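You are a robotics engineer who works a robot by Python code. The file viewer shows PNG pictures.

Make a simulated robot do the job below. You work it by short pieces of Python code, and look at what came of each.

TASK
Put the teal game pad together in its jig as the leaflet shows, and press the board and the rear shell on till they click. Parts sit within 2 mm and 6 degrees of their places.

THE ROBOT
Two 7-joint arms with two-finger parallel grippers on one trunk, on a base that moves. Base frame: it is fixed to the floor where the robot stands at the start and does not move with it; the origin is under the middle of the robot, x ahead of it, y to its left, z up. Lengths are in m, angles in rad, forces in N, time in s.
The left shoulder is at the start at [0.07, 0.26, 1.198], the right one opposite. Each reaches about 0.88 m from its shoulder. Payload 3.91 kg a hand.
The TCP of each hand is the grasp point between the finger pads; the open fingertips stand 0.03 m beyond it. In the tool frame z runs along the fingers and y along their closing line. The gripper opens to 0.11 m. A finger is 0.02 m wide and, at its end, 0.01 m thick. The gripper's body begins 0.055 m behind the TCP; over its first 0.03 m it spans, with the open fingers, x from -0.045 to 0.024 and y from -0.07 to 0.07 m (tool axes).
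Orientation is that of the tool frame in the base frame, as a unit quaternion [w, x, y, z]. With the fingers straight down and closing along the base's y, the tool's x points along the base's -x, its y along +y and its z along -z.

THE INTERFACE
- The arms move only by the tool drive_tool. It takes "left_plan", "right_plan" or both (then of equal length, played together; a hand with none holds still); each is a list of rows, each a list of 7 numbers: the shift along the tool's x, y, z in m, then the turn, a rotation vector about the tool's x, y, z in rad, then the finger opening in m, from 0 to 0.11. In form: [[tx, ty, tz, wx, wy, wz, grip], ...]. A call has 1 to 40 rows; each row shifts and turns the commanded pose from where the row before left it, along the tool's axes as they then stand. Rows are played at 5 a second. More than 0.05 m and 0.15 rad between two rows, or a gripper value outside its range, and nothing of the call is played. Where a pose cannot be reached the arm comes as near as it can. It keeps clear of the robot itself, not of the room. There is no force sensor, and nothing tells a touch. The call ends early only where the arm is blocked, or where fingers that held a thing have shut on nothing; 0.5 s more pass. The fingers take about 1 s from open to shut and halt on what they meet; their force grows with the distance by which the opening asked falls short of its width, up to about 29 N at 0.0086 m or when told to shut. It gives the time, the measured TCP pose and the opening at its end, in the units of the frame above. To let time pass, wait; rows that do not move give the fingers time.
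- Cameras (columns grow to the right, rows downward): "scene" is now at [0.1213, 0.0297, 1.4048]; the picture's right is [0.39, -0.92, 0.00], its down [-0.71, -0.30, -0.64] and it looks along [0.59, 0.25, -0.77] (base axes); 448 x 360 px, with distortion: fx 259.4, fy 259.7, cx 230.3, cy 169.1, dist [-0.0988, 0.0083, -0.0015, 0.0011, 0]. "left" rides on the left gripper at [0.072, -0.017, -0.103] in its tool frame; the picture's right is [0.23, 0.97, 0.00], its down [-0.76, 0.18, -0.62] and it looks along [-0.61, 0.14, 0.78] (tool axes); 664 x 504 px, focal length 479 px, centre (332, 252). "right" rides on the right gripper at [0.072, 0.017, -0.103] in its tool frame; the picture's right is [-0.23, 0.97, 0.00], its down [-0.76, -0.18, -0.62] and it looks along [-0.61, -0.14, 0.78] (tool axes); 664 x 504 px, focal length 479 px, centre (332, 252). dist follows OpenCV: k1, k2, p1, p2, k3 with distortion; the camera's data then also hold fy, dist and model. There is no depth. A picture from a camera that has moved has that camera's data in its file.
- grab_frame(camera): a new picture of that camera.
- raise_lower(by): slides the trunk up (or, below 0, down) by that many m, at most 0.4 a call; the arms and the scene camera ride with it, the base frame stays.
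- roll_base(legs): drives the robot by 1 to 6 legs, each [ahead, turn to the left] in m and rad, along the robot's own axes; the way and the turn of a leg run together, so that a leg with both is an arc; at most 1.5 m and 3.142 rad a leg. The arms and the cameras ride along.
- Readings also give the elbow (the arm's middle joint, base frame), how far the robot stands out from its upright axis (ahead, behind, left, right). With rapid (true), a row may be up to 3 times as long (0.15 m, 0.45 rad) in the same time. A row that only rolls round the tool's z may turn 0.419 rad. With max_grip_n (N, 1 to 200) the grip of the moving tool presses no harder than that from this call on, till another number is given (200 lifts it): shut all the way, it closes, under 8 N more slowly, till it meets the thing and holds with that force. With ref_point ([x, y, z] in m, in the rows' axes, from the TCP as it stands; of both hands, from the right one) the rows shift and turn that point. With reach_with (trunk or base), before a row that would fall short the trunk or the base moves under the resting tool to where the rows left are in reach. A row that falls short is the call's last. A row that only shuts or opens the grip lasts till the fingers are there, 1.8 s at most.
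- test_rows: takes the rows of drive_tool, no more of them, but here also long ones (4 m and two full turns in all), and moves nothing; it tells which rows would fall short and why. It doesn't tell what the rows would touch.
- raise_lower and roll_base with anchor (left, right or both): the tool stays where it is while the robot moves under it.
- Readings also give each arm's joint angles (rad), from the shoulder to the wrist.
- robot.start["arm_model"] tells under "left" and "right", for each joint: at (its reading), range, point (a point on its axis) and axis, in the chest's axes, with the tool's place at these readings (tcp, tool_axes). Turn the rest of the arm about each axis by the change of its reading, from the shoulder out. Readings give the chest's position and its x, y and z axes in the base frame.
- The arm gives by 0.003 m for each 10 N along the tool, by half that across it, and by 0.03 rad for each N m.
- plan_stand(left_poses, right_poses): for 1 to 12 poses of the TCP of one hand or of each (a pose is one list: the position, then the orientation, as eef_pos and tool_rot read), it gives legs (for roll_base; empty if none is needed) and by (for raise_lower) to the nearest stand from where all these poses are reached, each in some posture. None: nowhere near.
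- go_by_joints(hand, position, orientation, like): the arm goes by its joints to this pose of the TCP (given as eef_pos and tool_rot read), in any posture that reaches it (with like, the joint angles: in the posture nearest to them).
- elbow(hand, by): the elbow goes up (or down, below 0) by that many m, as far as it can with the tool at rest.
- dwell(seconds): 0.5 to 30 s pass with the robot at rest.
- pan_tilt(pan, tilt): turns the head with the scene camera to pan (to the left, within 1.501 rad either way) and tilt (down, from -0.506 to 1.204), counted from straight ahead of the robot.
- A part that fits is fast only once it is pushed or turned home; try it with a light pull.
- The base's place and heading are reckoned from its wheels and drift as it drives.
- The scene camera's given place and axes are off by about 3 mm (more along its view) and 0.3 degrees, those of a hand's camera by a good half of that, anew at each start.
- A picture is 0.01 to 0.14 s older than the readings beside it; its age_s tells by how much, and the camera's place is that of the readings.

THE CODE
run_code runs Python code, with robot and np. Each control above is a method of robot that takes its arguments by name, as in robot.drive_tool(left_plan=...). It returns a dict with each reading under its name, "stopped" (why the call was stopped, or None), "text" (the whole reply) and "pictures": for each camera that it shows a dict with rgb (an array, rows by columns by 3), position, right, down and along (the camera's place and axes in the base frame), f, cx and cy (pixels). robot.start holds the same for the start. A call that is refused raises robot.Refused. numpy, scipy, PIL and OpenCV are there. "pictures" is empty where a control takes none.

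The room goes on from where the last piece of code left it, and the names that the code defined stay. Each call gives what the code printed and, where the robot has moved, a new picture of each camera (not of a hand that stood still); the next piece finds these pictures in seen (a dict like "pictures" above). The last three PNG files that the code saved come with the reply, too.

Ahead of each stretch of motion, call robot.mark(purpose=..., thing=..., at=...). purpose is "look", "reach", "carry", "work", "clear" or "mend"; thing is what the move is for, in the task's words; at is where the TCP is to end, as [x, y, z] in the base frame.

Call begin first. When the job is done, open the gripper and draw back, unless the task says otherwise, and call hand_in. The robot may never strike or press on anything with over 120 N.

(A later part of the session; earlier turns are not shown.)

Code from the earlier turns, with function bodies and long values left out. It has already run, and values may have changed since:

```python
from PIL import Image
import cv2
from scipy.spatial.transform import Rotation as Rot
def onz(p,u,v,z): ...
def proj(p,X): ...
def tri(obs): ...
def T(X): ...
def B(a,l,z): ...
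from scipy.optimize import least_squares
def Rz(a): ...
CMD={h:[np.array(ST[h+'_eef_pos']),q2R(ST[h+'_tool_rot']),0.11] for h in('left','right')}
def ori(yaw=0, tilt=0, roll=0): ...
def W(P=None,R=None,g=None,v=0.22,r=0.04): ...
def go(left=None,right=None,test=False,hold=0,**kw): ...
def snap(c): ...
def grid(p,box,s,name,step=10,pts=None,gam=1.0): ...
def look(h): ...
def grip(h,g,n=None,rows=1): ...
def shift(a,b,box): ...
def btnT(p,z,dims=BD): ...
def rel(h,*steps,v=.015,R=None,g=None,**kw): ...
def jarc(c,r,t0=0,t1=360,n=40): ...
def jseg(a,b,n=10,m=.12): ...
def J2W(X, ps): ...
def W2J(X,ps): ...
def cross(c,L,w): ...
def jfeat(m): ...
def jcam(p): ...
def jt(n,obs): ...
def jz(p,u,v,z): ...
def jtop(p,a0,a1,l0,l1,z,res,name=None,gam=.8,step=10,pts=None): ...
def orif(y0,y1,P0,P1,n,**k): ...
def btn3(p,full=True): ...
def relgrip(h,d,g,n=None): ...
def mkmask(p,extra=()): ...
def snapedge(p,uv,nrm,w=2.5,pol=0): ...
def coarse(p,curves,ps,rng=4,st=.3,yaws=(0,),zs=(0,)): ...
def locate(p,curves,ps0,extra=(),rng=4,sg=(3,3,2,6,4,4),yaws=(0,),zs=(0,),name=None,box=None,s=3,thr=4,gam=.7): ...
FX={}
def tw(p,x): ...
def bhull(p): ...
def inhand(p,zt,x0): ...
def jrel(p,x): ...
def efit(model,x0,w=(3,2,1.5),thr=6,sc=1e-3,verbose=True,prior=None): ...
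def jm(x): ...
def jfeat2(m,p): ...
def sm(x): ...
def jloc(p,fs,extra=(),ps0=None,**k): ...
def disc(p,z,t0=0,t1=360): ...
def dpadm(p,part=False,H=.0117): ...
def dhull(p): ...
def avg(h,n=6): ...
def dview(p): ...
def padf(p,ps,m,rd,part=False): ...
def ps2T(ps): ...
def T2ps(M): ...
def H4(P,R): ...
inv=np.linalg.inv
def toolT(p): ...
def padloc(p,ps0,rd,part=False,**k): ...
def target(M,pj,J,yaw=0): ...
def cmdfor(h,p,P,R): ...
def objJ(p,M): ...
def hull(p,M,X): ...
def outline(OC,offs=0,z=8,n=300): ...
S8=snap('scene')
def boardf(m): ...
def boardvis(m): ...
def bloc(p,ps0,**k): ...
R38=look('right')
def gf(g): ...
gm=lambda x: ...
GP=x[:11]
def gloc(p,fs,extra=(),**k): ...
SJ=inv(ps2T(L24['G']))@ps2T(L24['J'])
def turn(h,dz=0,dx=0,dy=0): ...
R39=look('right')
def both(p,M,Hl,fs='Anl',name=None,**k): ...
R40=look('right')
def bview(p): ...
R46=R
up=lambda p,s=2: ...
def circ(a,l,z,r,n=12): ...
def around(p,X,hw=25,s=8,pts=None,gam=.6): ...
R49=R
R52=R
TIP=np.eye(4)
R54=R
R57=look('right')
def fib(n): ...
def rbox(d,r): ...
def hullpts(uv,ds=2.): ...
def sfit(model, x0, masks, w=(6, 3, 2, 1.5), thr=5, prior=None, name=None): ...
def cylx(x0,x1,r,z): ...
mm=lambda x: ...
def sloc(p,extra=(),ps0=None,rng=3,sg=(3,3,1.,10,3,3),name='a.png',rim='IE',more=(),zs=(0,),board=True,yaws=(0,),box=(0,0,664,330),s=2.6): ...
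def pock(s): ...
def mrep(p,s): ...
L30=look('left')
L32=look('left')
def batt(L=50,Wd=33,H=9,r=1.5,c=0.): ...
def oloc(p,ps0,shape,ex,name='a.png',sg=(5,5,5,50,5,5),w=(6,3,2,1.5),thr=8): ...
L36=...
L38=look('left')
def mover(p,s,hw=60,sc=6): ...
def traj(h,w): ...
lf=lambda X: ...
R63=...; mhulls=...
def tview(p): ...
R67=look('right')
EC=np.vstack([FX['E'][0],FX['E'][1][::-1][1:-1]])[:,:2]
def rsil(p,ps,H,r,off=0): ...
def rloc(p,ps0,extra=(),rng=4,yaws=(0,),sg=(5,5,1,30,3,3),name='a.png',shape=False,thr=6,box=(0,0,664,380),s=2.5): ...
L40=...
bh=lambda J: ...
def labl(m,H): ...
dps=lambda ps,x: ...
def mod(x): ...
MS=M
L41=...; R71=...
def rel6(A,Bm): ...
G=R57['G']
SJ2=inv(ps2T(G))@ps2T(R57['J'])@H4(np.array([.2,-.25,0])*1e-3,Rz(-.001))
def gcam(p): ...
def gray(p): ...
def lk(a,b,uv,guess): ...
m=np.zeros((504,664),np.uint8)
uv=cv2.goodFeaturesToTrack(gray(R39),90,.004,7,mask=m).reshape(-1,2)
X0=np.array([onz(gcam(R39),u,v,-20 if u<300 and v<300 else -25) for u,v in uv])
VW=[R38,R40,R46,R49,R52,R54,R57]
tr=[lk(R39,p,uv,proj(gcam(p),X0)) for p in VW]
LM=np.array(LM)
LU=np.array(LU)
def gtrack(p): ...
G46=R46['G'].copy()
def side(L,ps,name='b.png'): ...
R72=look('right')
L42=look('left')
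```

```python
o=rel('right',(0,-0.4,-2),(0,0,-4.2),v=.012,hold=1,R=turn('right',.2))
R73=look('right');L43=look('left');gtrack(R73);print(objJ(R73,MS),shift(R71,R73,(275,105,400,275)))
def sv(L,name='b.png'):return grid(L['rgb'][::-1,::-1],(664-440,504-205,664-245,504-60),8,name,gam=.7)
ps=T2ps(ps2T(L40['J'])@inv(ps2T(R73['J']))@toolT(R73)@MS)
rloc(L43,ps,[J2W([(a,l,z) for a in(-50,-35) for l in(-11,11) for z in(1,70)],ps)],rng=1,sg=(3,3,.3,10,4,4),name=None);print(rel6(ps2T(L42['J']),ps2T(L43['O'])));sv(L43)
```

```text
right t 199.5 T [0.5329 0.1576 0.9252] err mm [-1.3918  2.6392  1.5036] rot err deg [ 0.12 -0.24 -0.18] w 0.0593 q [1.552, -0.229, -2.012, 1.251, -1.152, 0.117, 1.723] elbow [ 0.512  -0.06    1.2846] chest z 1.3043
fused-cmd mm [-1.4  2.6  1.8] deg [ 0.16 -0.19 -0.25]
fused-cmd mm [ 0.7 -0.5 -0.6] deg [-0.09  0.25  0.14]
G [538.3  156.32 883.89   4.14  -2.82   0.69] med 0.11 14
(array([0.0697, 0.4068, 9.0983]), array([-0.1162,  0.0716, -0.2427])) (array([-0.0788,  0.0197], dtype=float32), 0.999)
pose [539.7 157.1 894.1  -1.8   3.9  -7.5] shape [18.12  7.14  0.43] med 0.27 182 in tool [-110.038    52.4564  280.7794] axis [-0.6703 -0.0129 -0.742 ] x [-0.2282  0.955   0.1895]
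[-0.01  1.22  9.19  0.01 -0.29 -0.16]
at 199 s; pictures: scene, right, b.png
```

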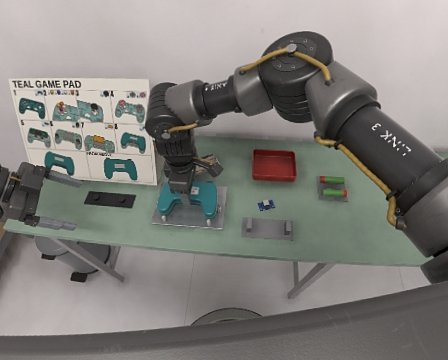

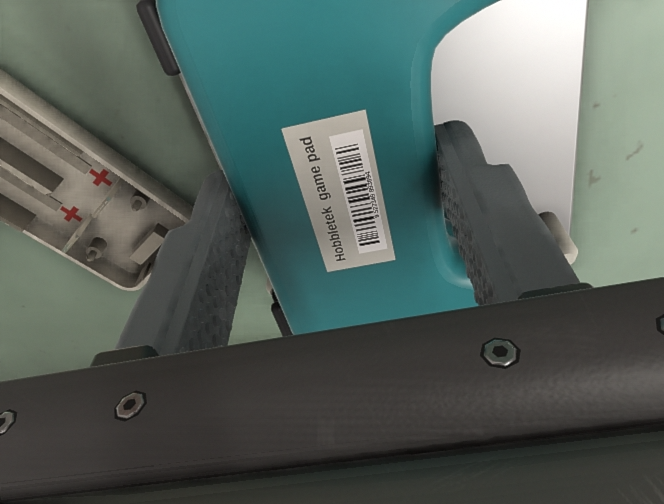

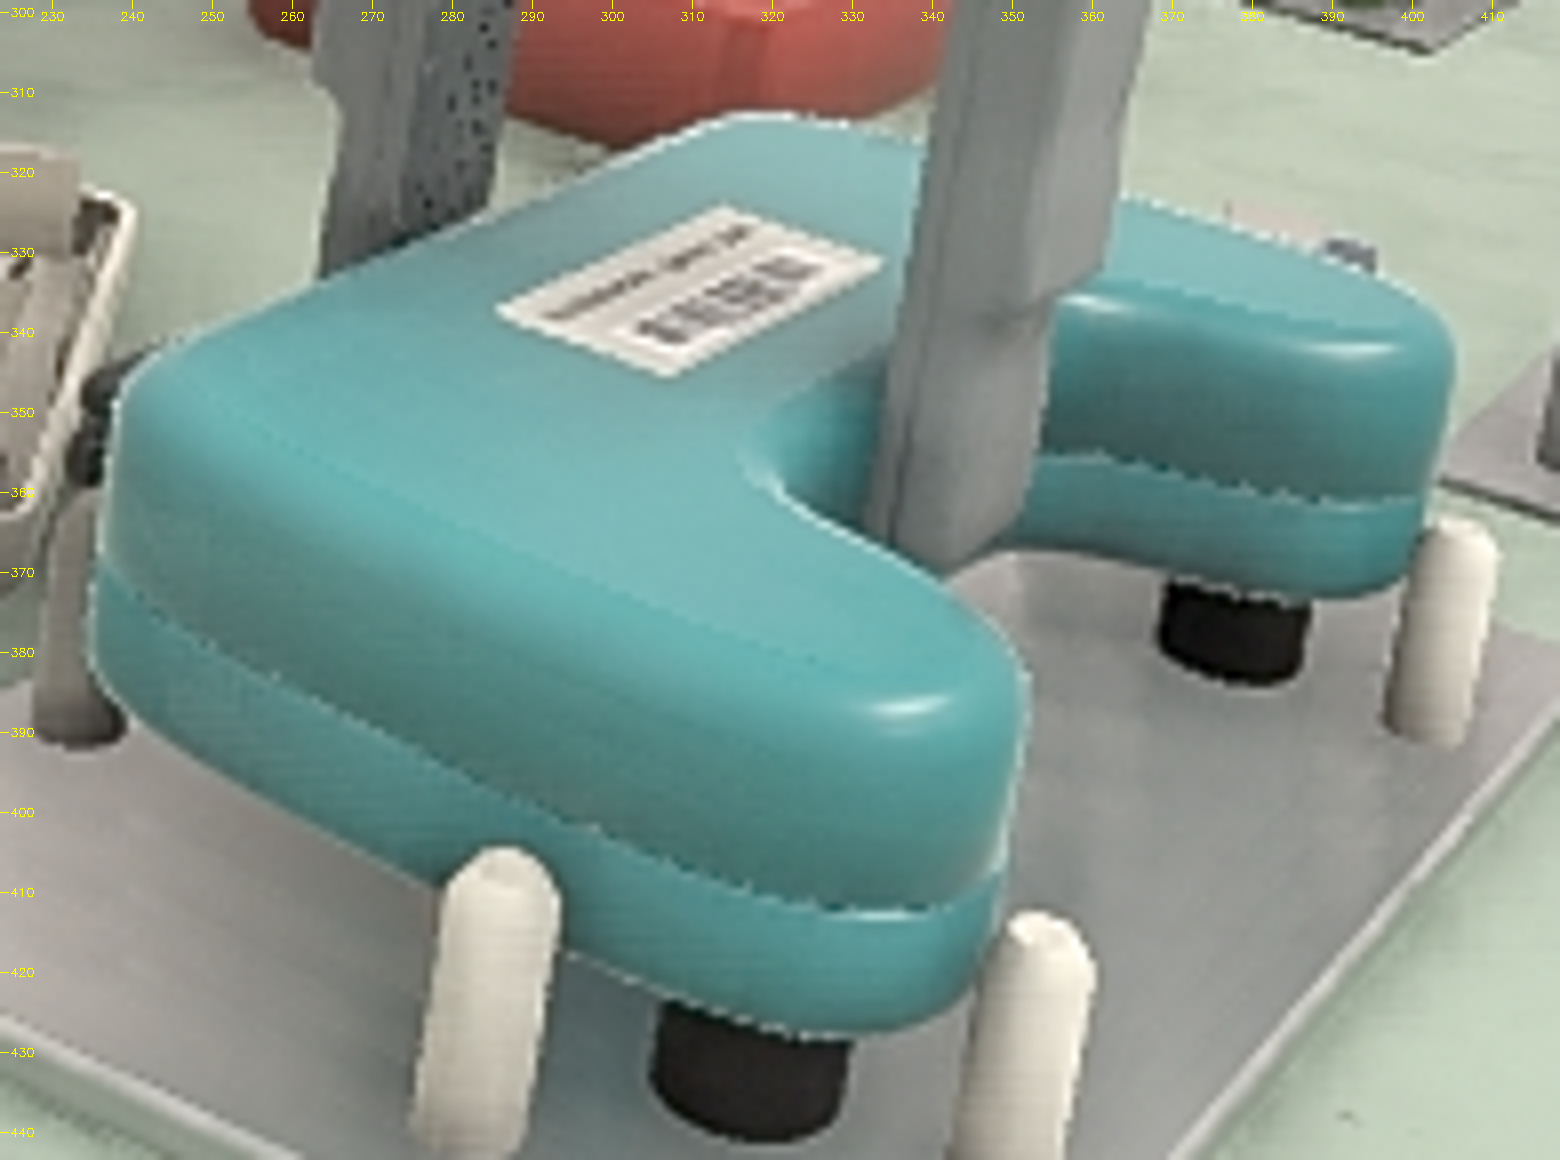

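```python
P0=CMD['right'][0].copy();SGRIP=P0.copy()
robot.mark(purpose='reach',thing='rear shell',at=(P0+B(-.007,-.0004,.016)).tolist())
grip('right',.072)
R74=look('right');L44=look('left');print(shift(R73,R74,(275,105,400,275)),shift(L43,L44,(325,155,382,184)),shift(L43,L44,(250,108,300,140)))
o=go(right=[W(P0+B(0,0,.019),None,.072,v=.05,r=.002),W(P0+B(-.002,0,.0225),None,.072,v=.02,r=.001),W(P0+B(-.007,-.0004,.0225),None,0.,v=.005,r=.001)],hold=2,max_grip_n=200)
R75=look('right');L45=look('left');gtrack(R75);print(objJ(R75,TIP)[0]);sv(L45)
```

```text
right t 200.5 T [0.5333 0.1566 0.9248] err mm [-0.9414  1.6764  1.1036] rot err deg [ 0.12  0.33 -0.18] w 0.0723 q [1.548, -0.229, -2.012, 1.244, -1.152, 0.126, 1.716] elbow [ 0.5126 -0.0584  1.2819] chest z 1.3043
fused-cmd mm [-1.   2.2  1.3] deg [ 0.1   0.25 -0.24]
fused-cmd mm [ 0.5 -0.5 -0.4] deg [-0.1   0.25  0.19]
(array([-3.7871,  0.2964], dtype=float32), 0.832) (array([ 0.1084, -0.4982], dtype=float32), 0.937) (array([ 0.1766, -0.1848], dtype=float32), 0.993)
right t 202.8 T [0.5265 0.1566 0.9464] err mm [-0.8095  2.0832  0.2036] rot err deg [0.19 0.24 0.07] w 0.0 q [1.585, -0.215, -1.974, 1.304, -1.185, 0.127, 1.747] elbow [ 0.5145 -0.0639  1.2971] chest z 1.3043
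fused-cmd mm [-0.5  2.4  0.8] deg [0.18 0.23 0.  ]
fused-cmd mm [ 0.6 -0.5 -0.4] deg [-0.1   0.25  0.19]
G [538.78 155.99 885.46   3.8   -2.96  -0.26] med 0.1 14
[-11.966    0.3965  31.235 ]
at 203 s; pictures: scene, right, b.png
```

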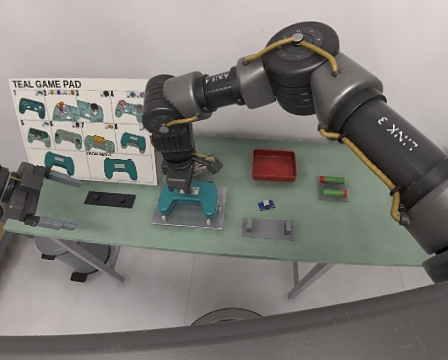

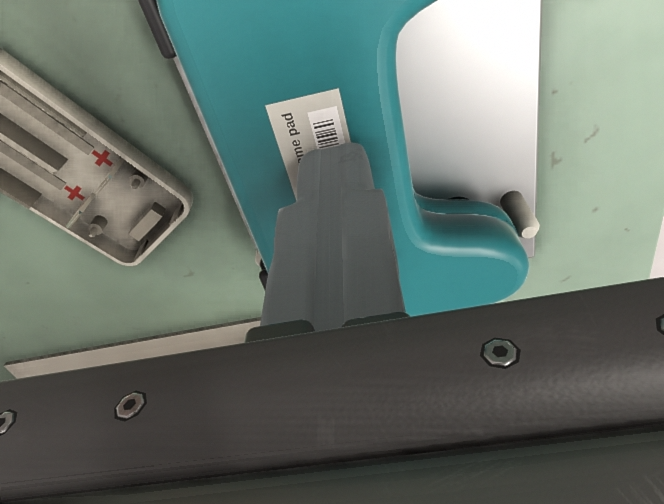

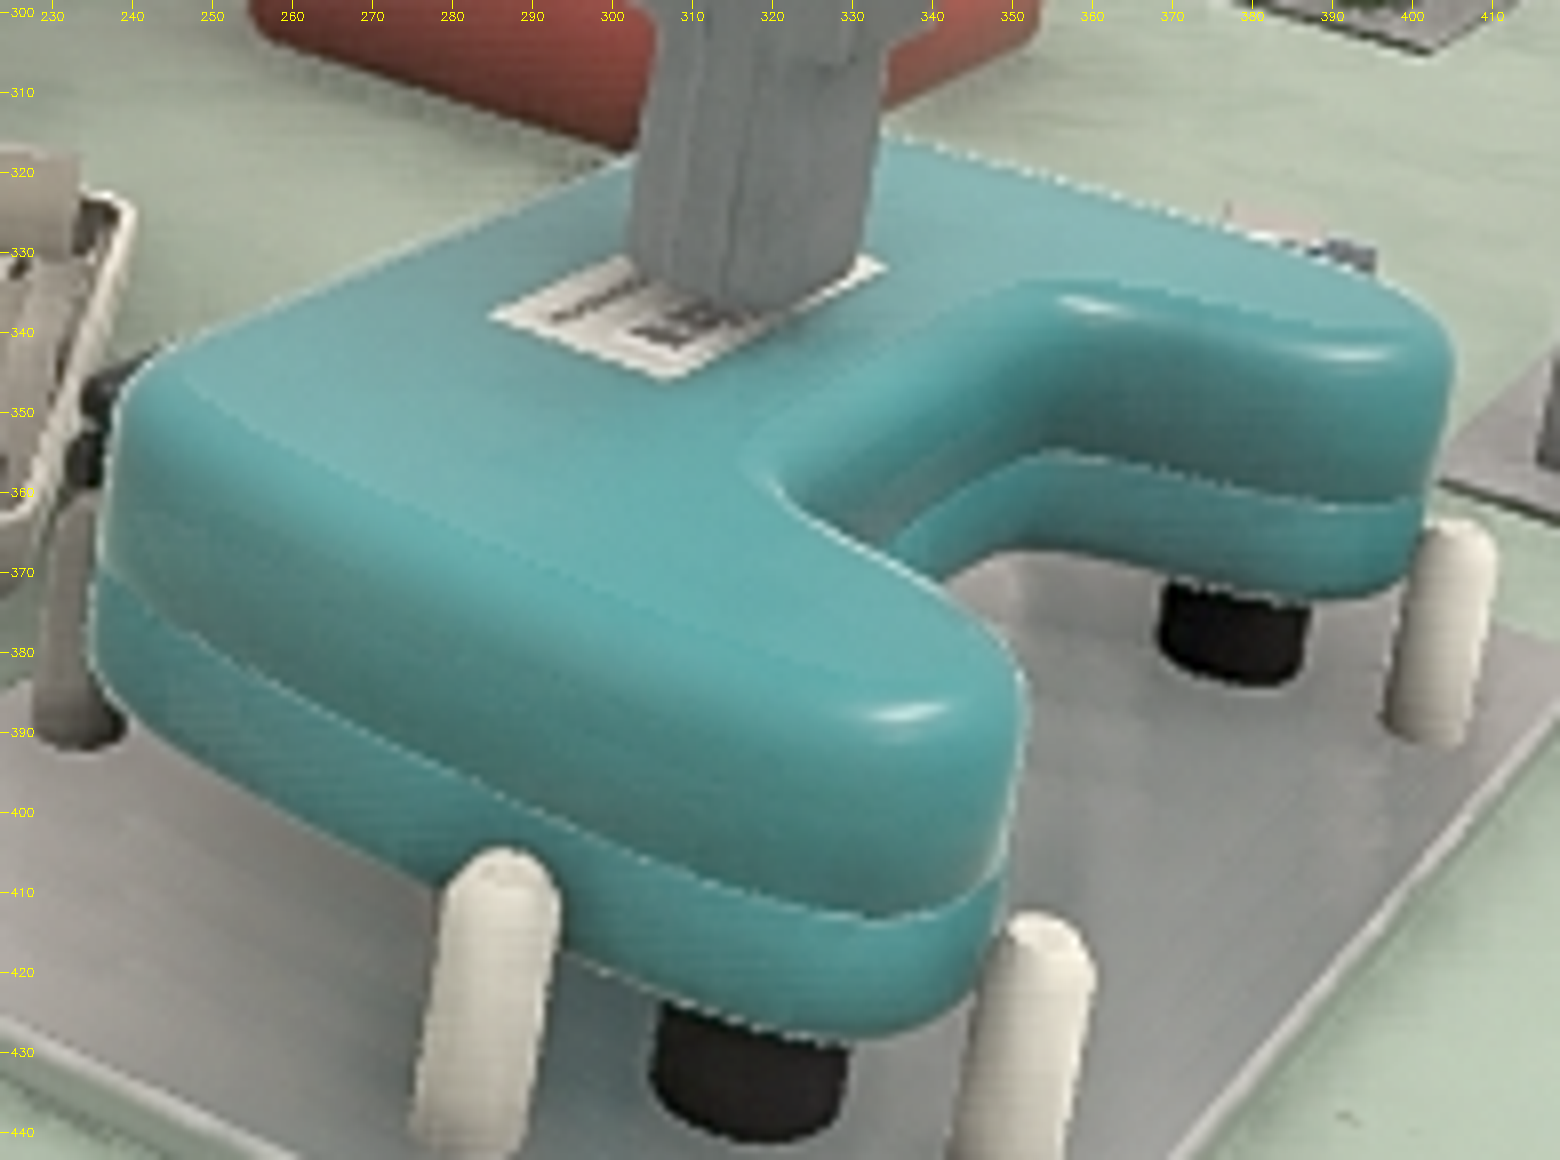

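```python
P0=CMD['right'][0].copy()
robot.mark(purpose='work',thing='rear shell',at=(P0+B(0,0,-.0055)).tolist())
o=go(right=[W(P0+B(0,-.0003,-.004),v=.02,r=.001),W(P0+B(0,-.0003,-.019),v=.015,r=.001)],hold=3)
R76=look('right');L46=look('left');gtrack(R76);print(objJ(R76,TIP)[0]);sv(L46)
for n,bx in dict(rearL=(305,105,345,135),rearR=(250,150,300,180),front=(308,68,365,88),peg=(248,108,272,140)).items():print(n,shift(L45,L46,bx))
```

```text
right t 205.1 T [0.525  0.1551 0.9436] err mm [-2.2976  0.8355 16.4036] rot err deg [ 0.37 -0.19 -0.02] w 0.0 q [1.573, -0.215, -1.976, 1.293, -1.18, 0.115, 1.74] elbow [ 0.516  -0.0644  1.2936] chest z 1.3028
fused-cmd mm [-2.4  1.  16.6] deg [ 0.39 -0.19 -0.06]
fused-cmd mm [-3.8 -0.9  1.2] deg [ 0.14 -0.07  0.2 ]
G [538.09 155.34 885.58   3.54  -3.    -0.61] med 0.11 14
[-12.9371  -0.5495  27.8631]
rearL (array([ 4.1396, -0.8592], dtype=float32), 0.969)
rearR (array([ 2.7922, -0.3684], dtype=float32), 0.983)
front (array([ 4.1643, -0.6241], dtype=float32), 0.993)
peg (array([ 3.0811, -0.2429], dtype=float32), 0.984)
at 205 s; pictures: scene, right, b.png
```

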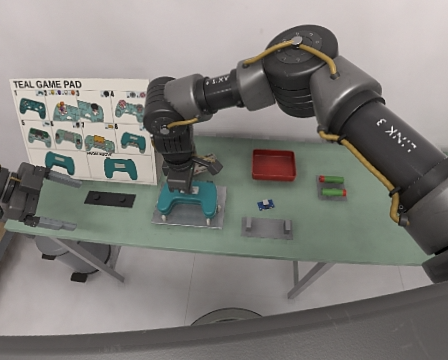

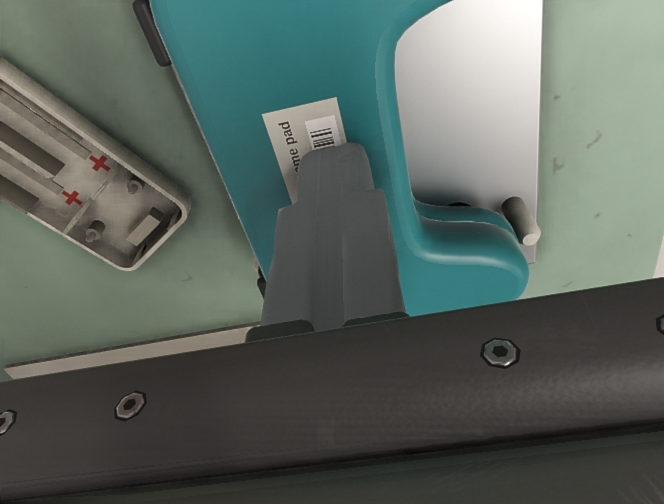

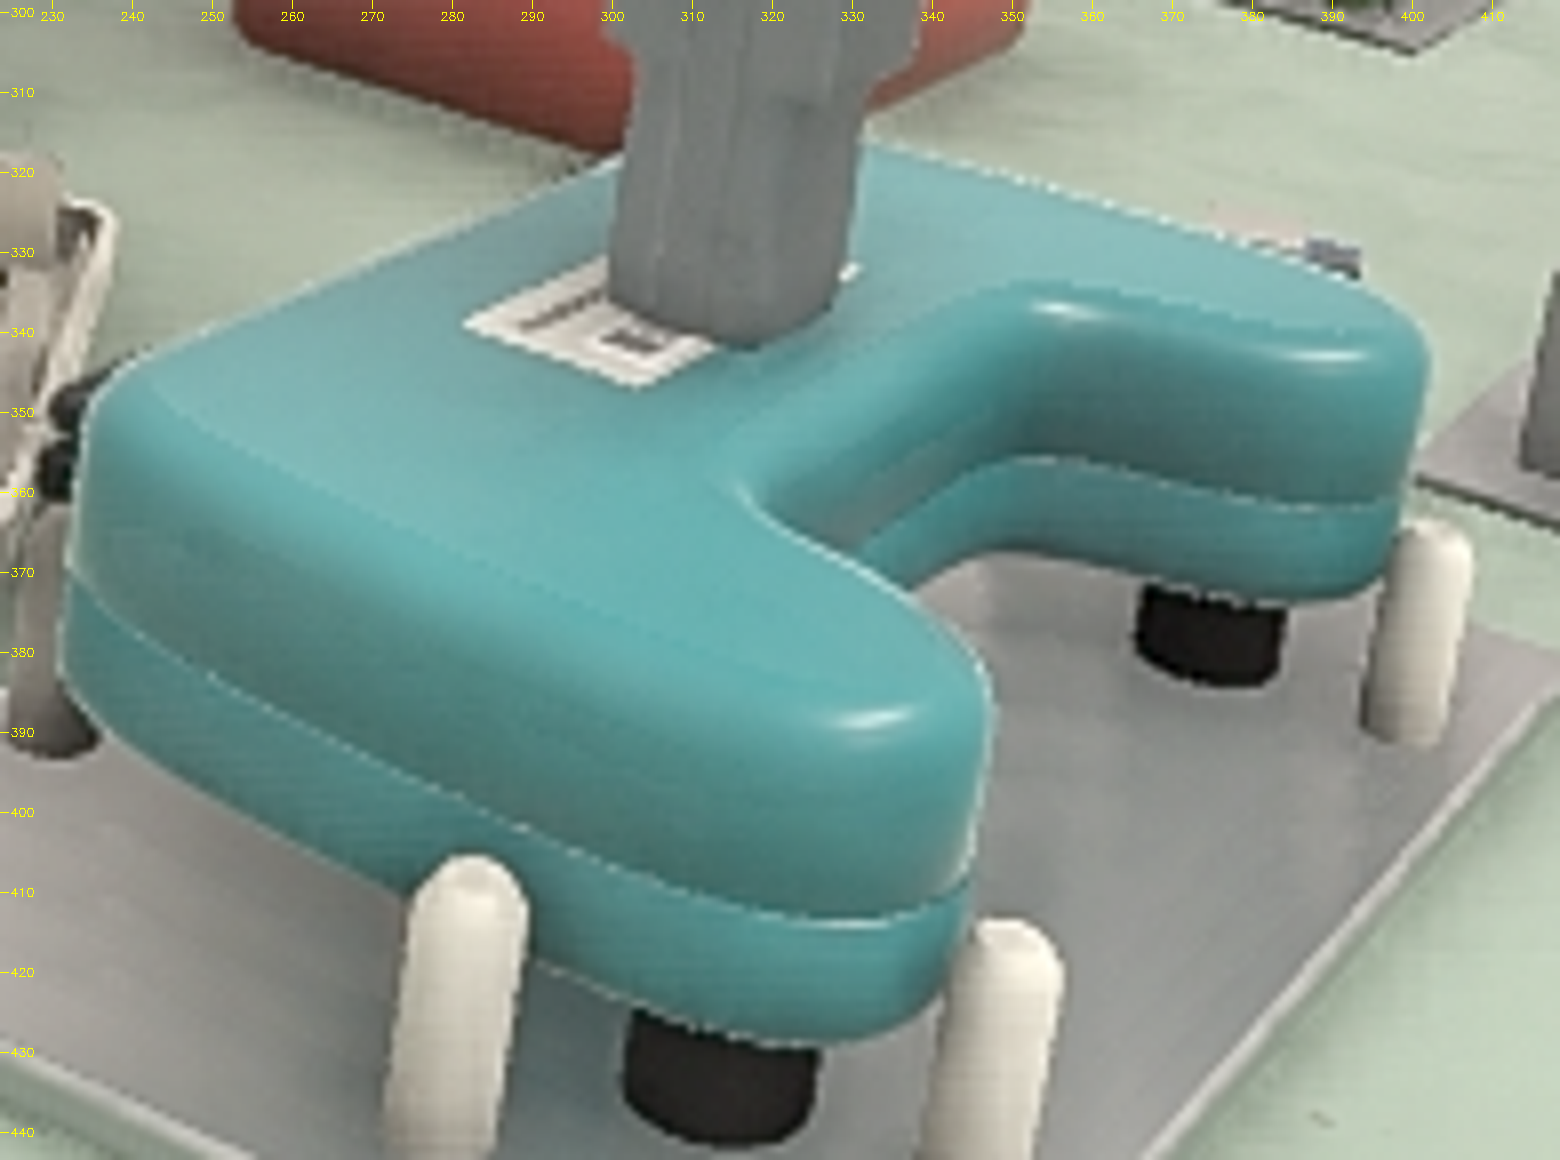

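```python
P1=CMD['right'][0].copy();Pg=SGRIP+B(0,-.0003,.001)
robot.mark(purpose='reach',thing='rear shell',at=Pg.tolist())
Pu=Pg+B(0,0,.023)
o=go(right=[W(P1+B(0,0,.020),None,0.,v=.04,r=.001),W(Pu,None,.074,v=.006,r=.001),W(Pu-B(0,0,.002),None,.074,v=.006,r=.001),W(Pg,None,.074,v=.035,r=.001)],hold=1)
R77=look('right');L47=look('left');gtrack(R77);print(objJ(R77,TIP)[0]);sv(L47)
```

```text
right t 208.4 T [0.5328 0.1559 0.9258] err mm [-1.4517  1.2911  1.1036] rot err deg [ 0.03  0.27 -0.09] w 0.0733 q [1.559, -0.23, -2.019, 1.251, -1.145, 0.134, 1.721] elbow [ 0.5155 -0.0612  1.2839] chest z 1.3023
fused-cmd mm [-1.6  1.5  1.1] deg [ 0.06  0.21 -0.11]
fused-cmd mm [-1.1 -0.7  0.1] deg [-0.04  0.15  0.15]
G [538.16 154.91 884.57   3.01  -3.25  -0.13] med 0.13 14
[-5.5208  0.6781 10.9128]
at 208 s; pictures: scene, right, b.png
```

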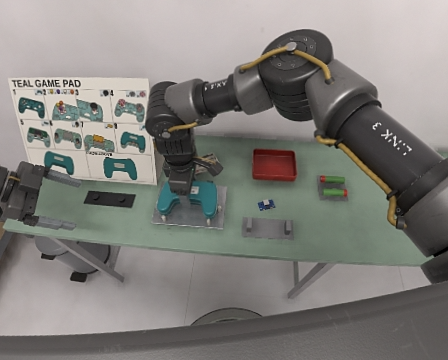

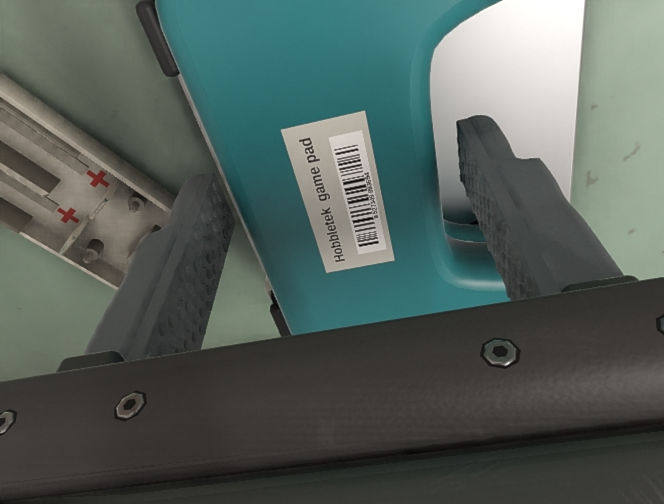

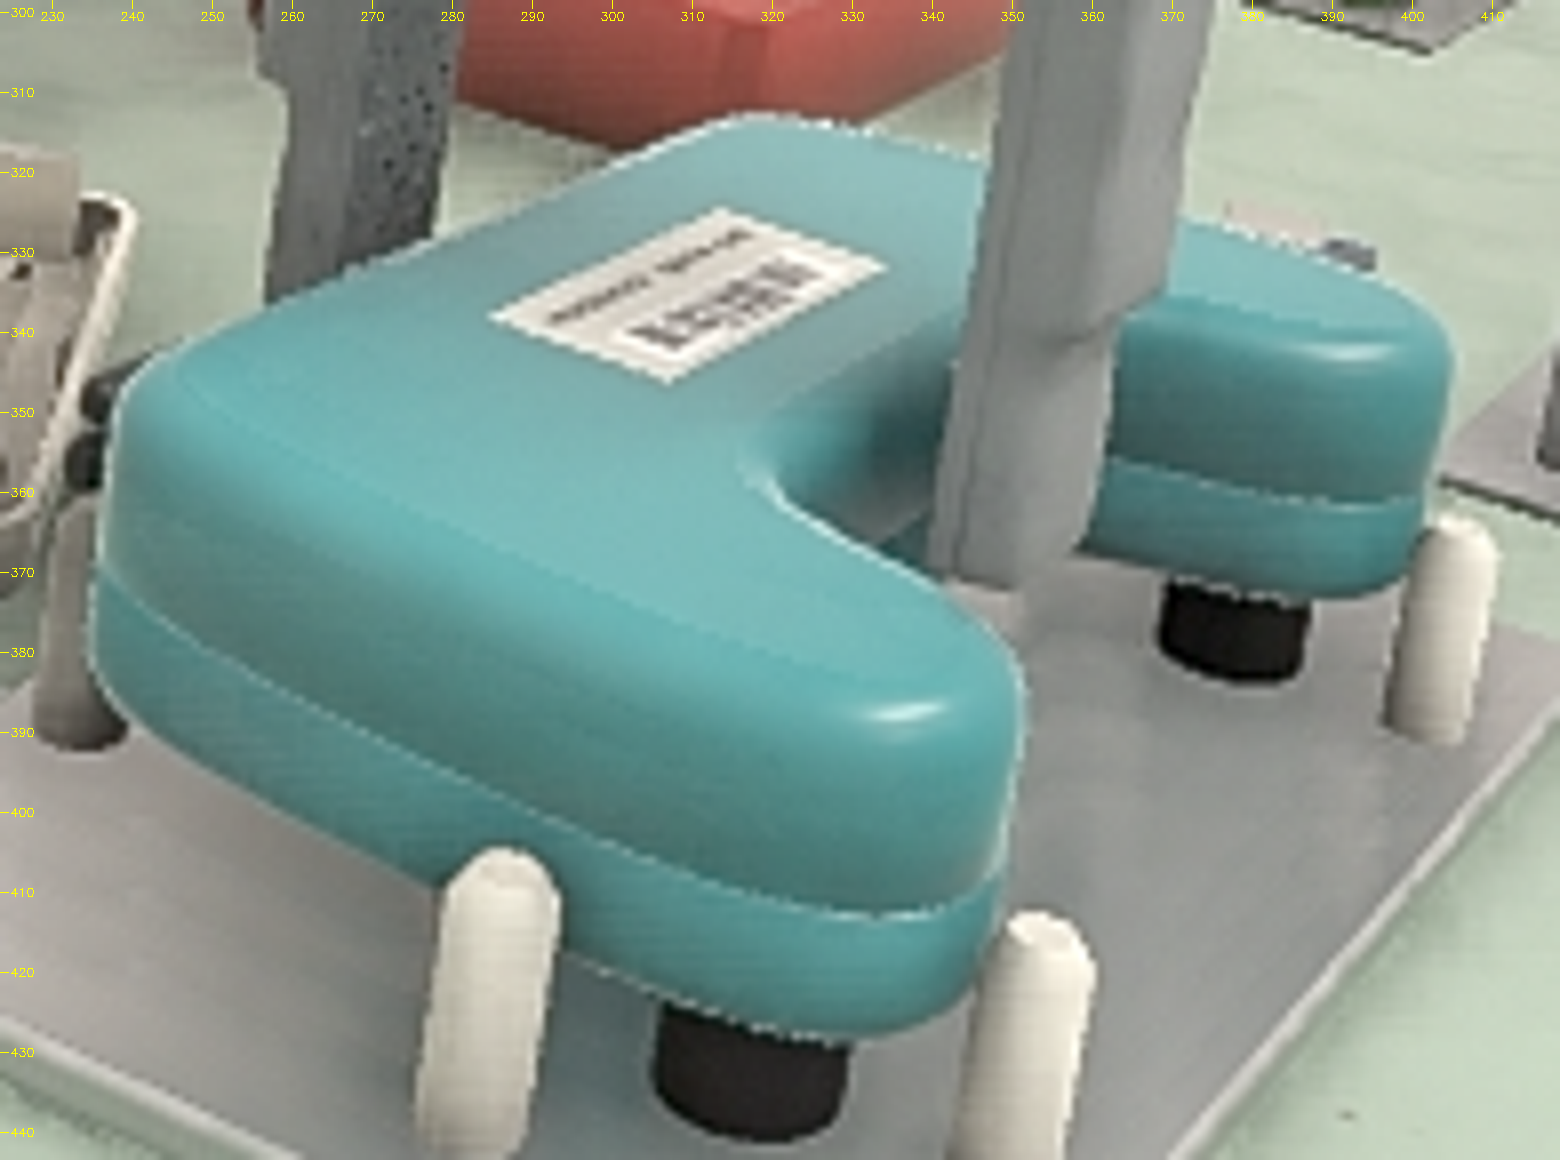

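```python
robot.mark(purpose='work',thing='rear shell',at=(CMD['right'][0]+B(0,0,.004)).tolist())
grip('right',0,n=18)
R78=look('right');L48=look('left')
o=rel('right',(0,0,4.8),v=.01,hold=1)
R79=look('right');L49=look('left');gtrack(R79);print(objJ(R79,TIP)[0],shift(R78,R79,(275,105,400,275)));sv(L49)
for n,bx in dict(rearL=(305,105,345,135),rearR=(250,150,300,180),front=(308,68,365,88),peg=(248,108,272,128)).items():print(n,shift(L48,L49,bx))
```

```text
right t 209.4 T [0.5337 0.1579 0.9242] err mm [-0.5528  3.3213 -0.4964] rot err deg [ 0.03  0.27 -0.09] w 0.0595 q [1.56, -0.229, -2.019, 1.251, -1.145, 0.133, 1.721] elbow [ 0.5157 -0.0602  1.2845] chest z 1.3023
fused-cmd mm [-0.9  2.5  0.2] deg [ 0.06  0.18 -0.12]
fused-cmd mm [-0.8 -0.4 -0.2] deg [-0.06  0.16  0.15]
right t 210.5 T [0.5338 0.1567 0.9273] err mm [-0.5016  2.0575 -2.1964] rot err deg [ 0.1   0.17 -0.09] w 0.0595 q [1.566, -0.227, -2.014, 1.262, -1.15, 0.134, 1.726] elbow [ 0.5156 -0.0578  1.2876] chest z 1.3022
fused-cmd mm [-1.   1.9 -0.9] deg [ 0.05  0.13 -0.09]
fused-cmd mm [-0.8 -0.6 -0.1] deg [-0.05  0.16  0.15]
G [538.47 155.61 884.36   2.99  -2.69   0.35] med 0.11 14
[-5.1784  0.4275 13.9211] (array([ 0.0212, -0.0195], dtype=float32), 1.0)
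rearL (array([-1.6121,  5.0257], dtype=float32), 0.954)
rearR (array([-0.9784,  3.3725], dtype=float32), 0.933)
front (array([-0.7878,  4.9386], dtype=float32), 0.996)
peg (array([-0.1445,  0.0503], dtype=float32), 0.984)
at 211 s; pictures: scene, right, b.png
```

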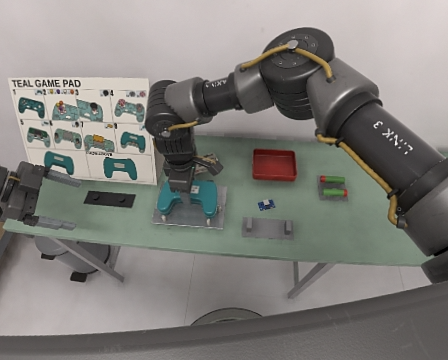

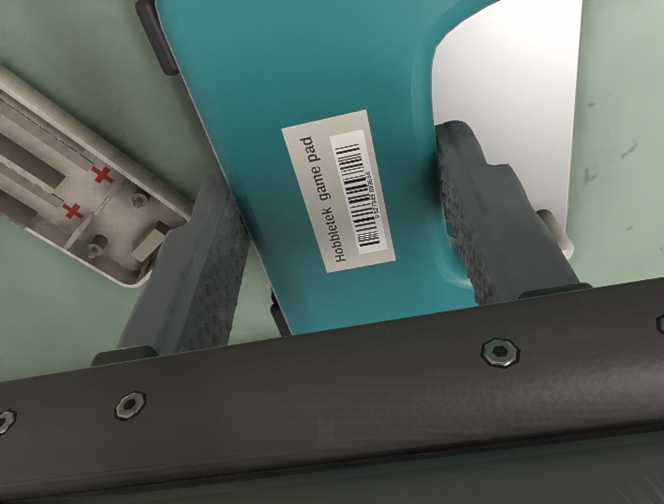

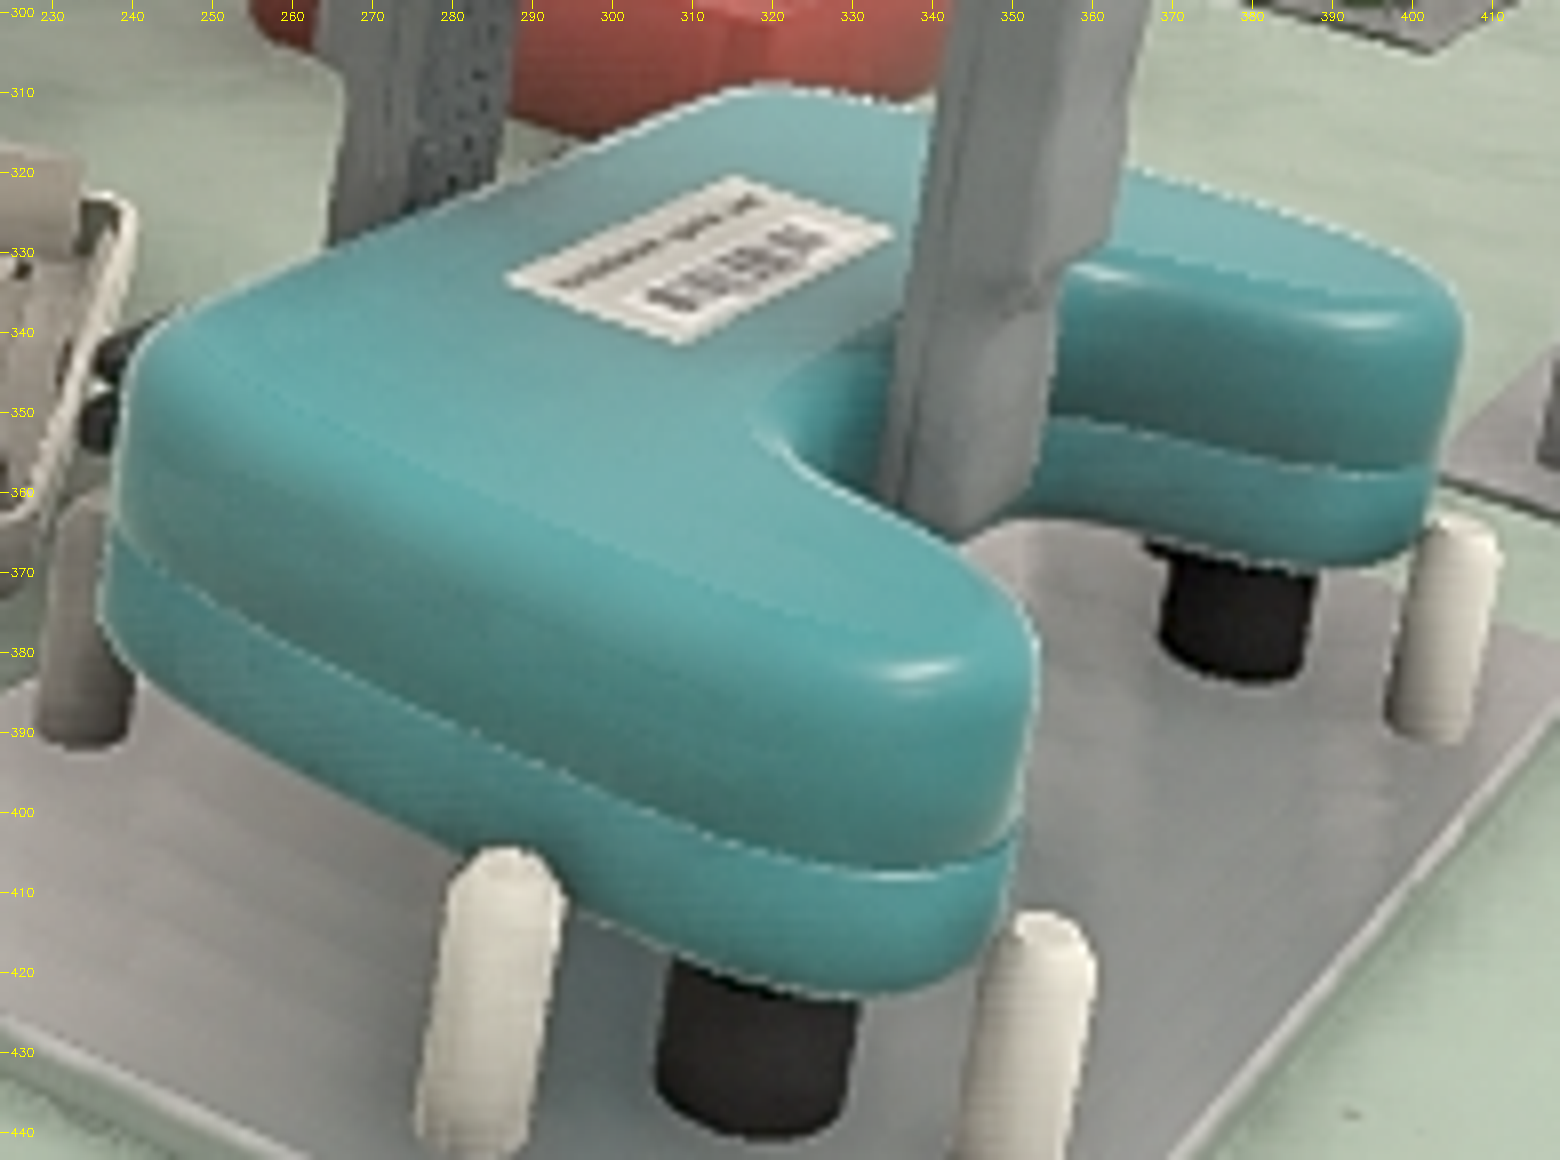

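```python
print(shift(R71,R79,(275,105,400,275)))
robot.mark(purpose='work',thing='rear shell',at=(CMD['right'][0]+B(0,0,-.005)).tolist())
o=rel('right',(0,0,-5.0),v=.012,hold=0)
P0=CMD['right'][0].copy();Pe=B(.47,-.06,1.06)
robot.mark(purpose='clear',thing='rear shell',at=Pe.tolist())
grip('right',.08)
wr=[W(P0+B(0,0,.045),None,.08,v=.08,r=.015),W(Pe,ori(85),.09,v=.18)]
o=go(right=wr,test=True)
if 'every row' in o['text']:o=go(right=wr)
L50=look('left');R80=look('right');sv(L50)
for n,bx in dict(front=(308,68,365,88),frontR=(258,122,305,140),peg=(248,108,272,128)).items():print(n,shift(L41,L50,bx),shift(L47,L50,bx))
S11=snap('scene');Image.fromarray(np.vstack([np.array(Image.fromarray(s['rgb'][120:280]).resize((1792,640),Image.LANCZOS)) for s in(S8,S11)])).save('s.png')
```

```text
(array([0.1601, 0.3483], dtype=float32), 0.99)
right t 211.6 T [0.5334 0.1565 0.9238] err mm [-0.8731  1.8525 -0.6964] rot err deg [ 0.19  0.24 -0.09] w 0.0595 q [1.559, -0.229, -2.018, 1.253, -1.145, 0.131, 1.721] elbow [ 0.5143 -0.0571  1.2812] chest z 1.3023
right t 212.5 T [0.5331 0.1562 0.9234] err mm [-1.1485  1.6198 -1.0964] rot err deg [ 0.03  0.27 -0.09] w 0.0803 q [1.557, -0.229, -2.018, 1.251, -1.147, 0.133, 1.719] elbow [ 0.5143 -0.0571  1.2812] chest z 1.3023
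11 rows: every row is in reach
right t 215.2 T [ 0.4698 -0.0584  1.0619] err mm [-0.2489  1.5994  1.9   ] rot err deg [ 0.29 -0.22  0.17] w 0.0907 q [1.888, 0.339, -1.895, 2.297, -1.21, 0.079, 2.215] elbow [ 0.5464 -0.2653  1.4065] chest z 1.3021
fused-cmd mm [-1.  -0.7 -0.1] deg [-0.05  0.16  0.15]
fused-cmd mm [-0.3  1.3  1.7] deg [ 0.27 -0.18  0.13]
front (array([0.6598, 0.0442], dtype=float32), 0.994) (array([ 0.6959, -0.1669], dtype=float32), 0.994)
frontR (array([0.3827, 0.0478], dtype=float32), 0.988) (array([ 0.377 , -0.0827], dtype=float32), 0.985)
peg (array([0.5401, 0.0635], dtype=float32), 0.937) (array([ 0.505 , -0.1117], dtype=float32), 0.933)
at 215 s; pictures: scene, right, b.png, s.png
```

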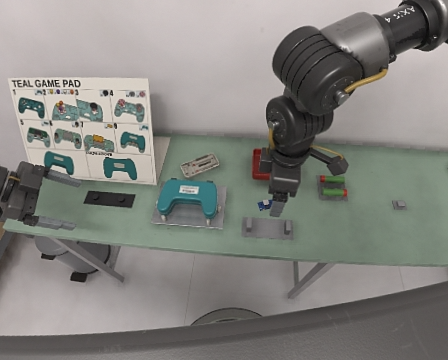

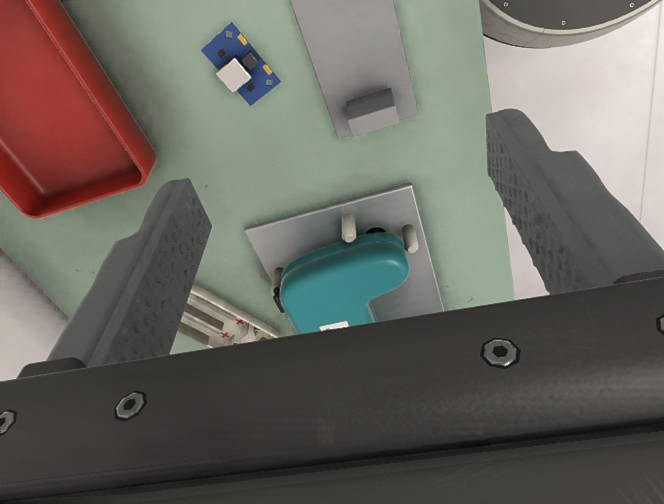

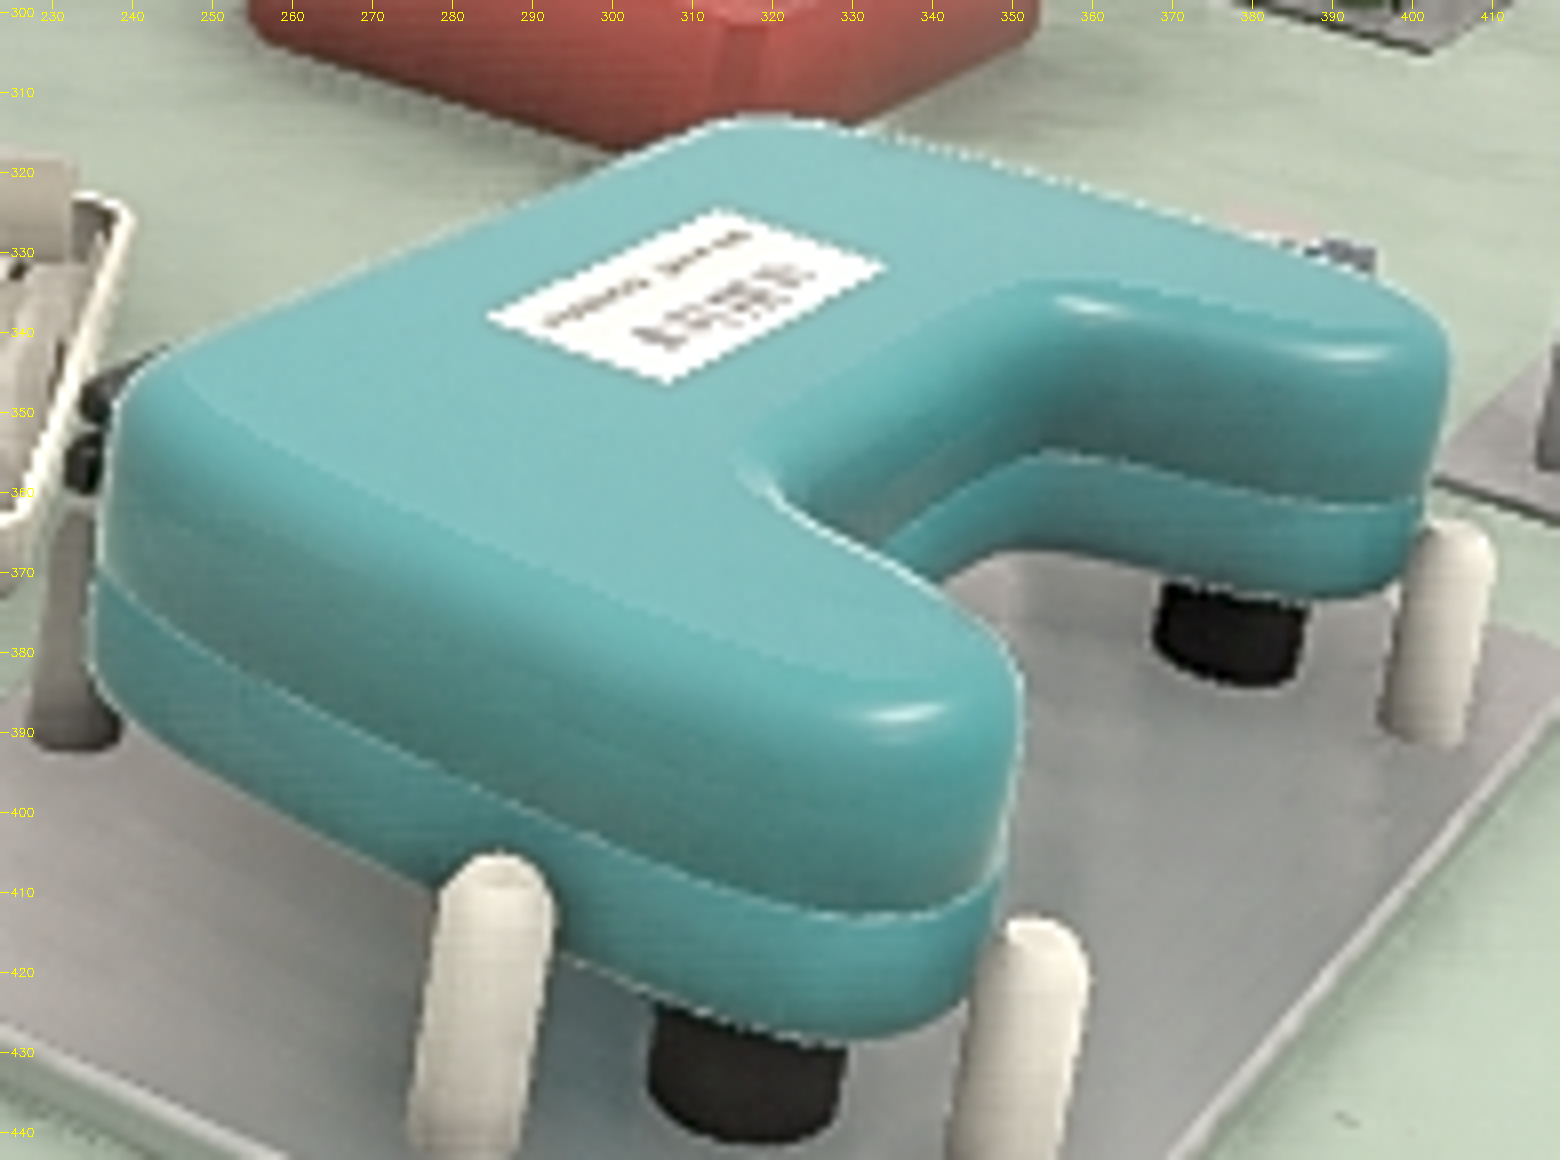

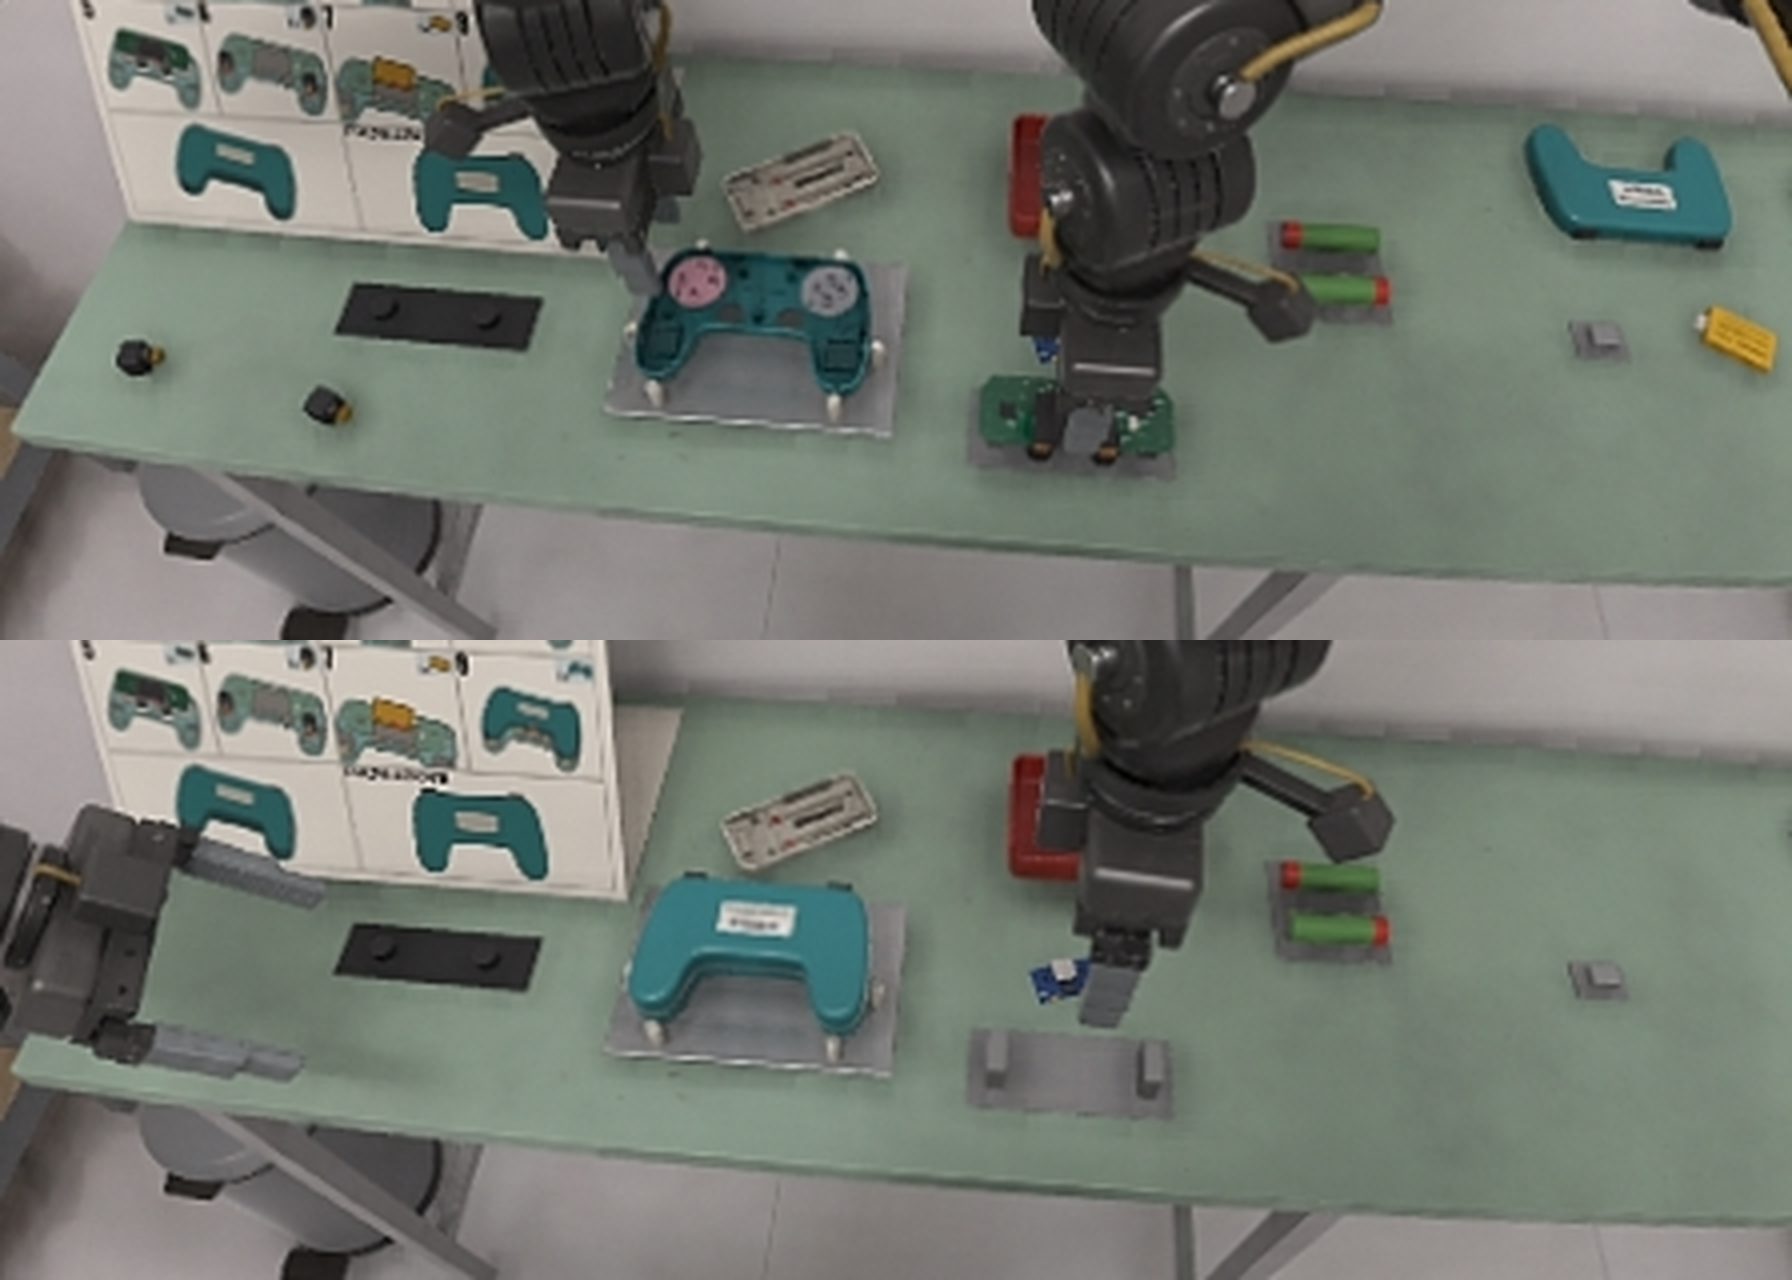

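Request:
hand_in()

```text
Handed in.
```

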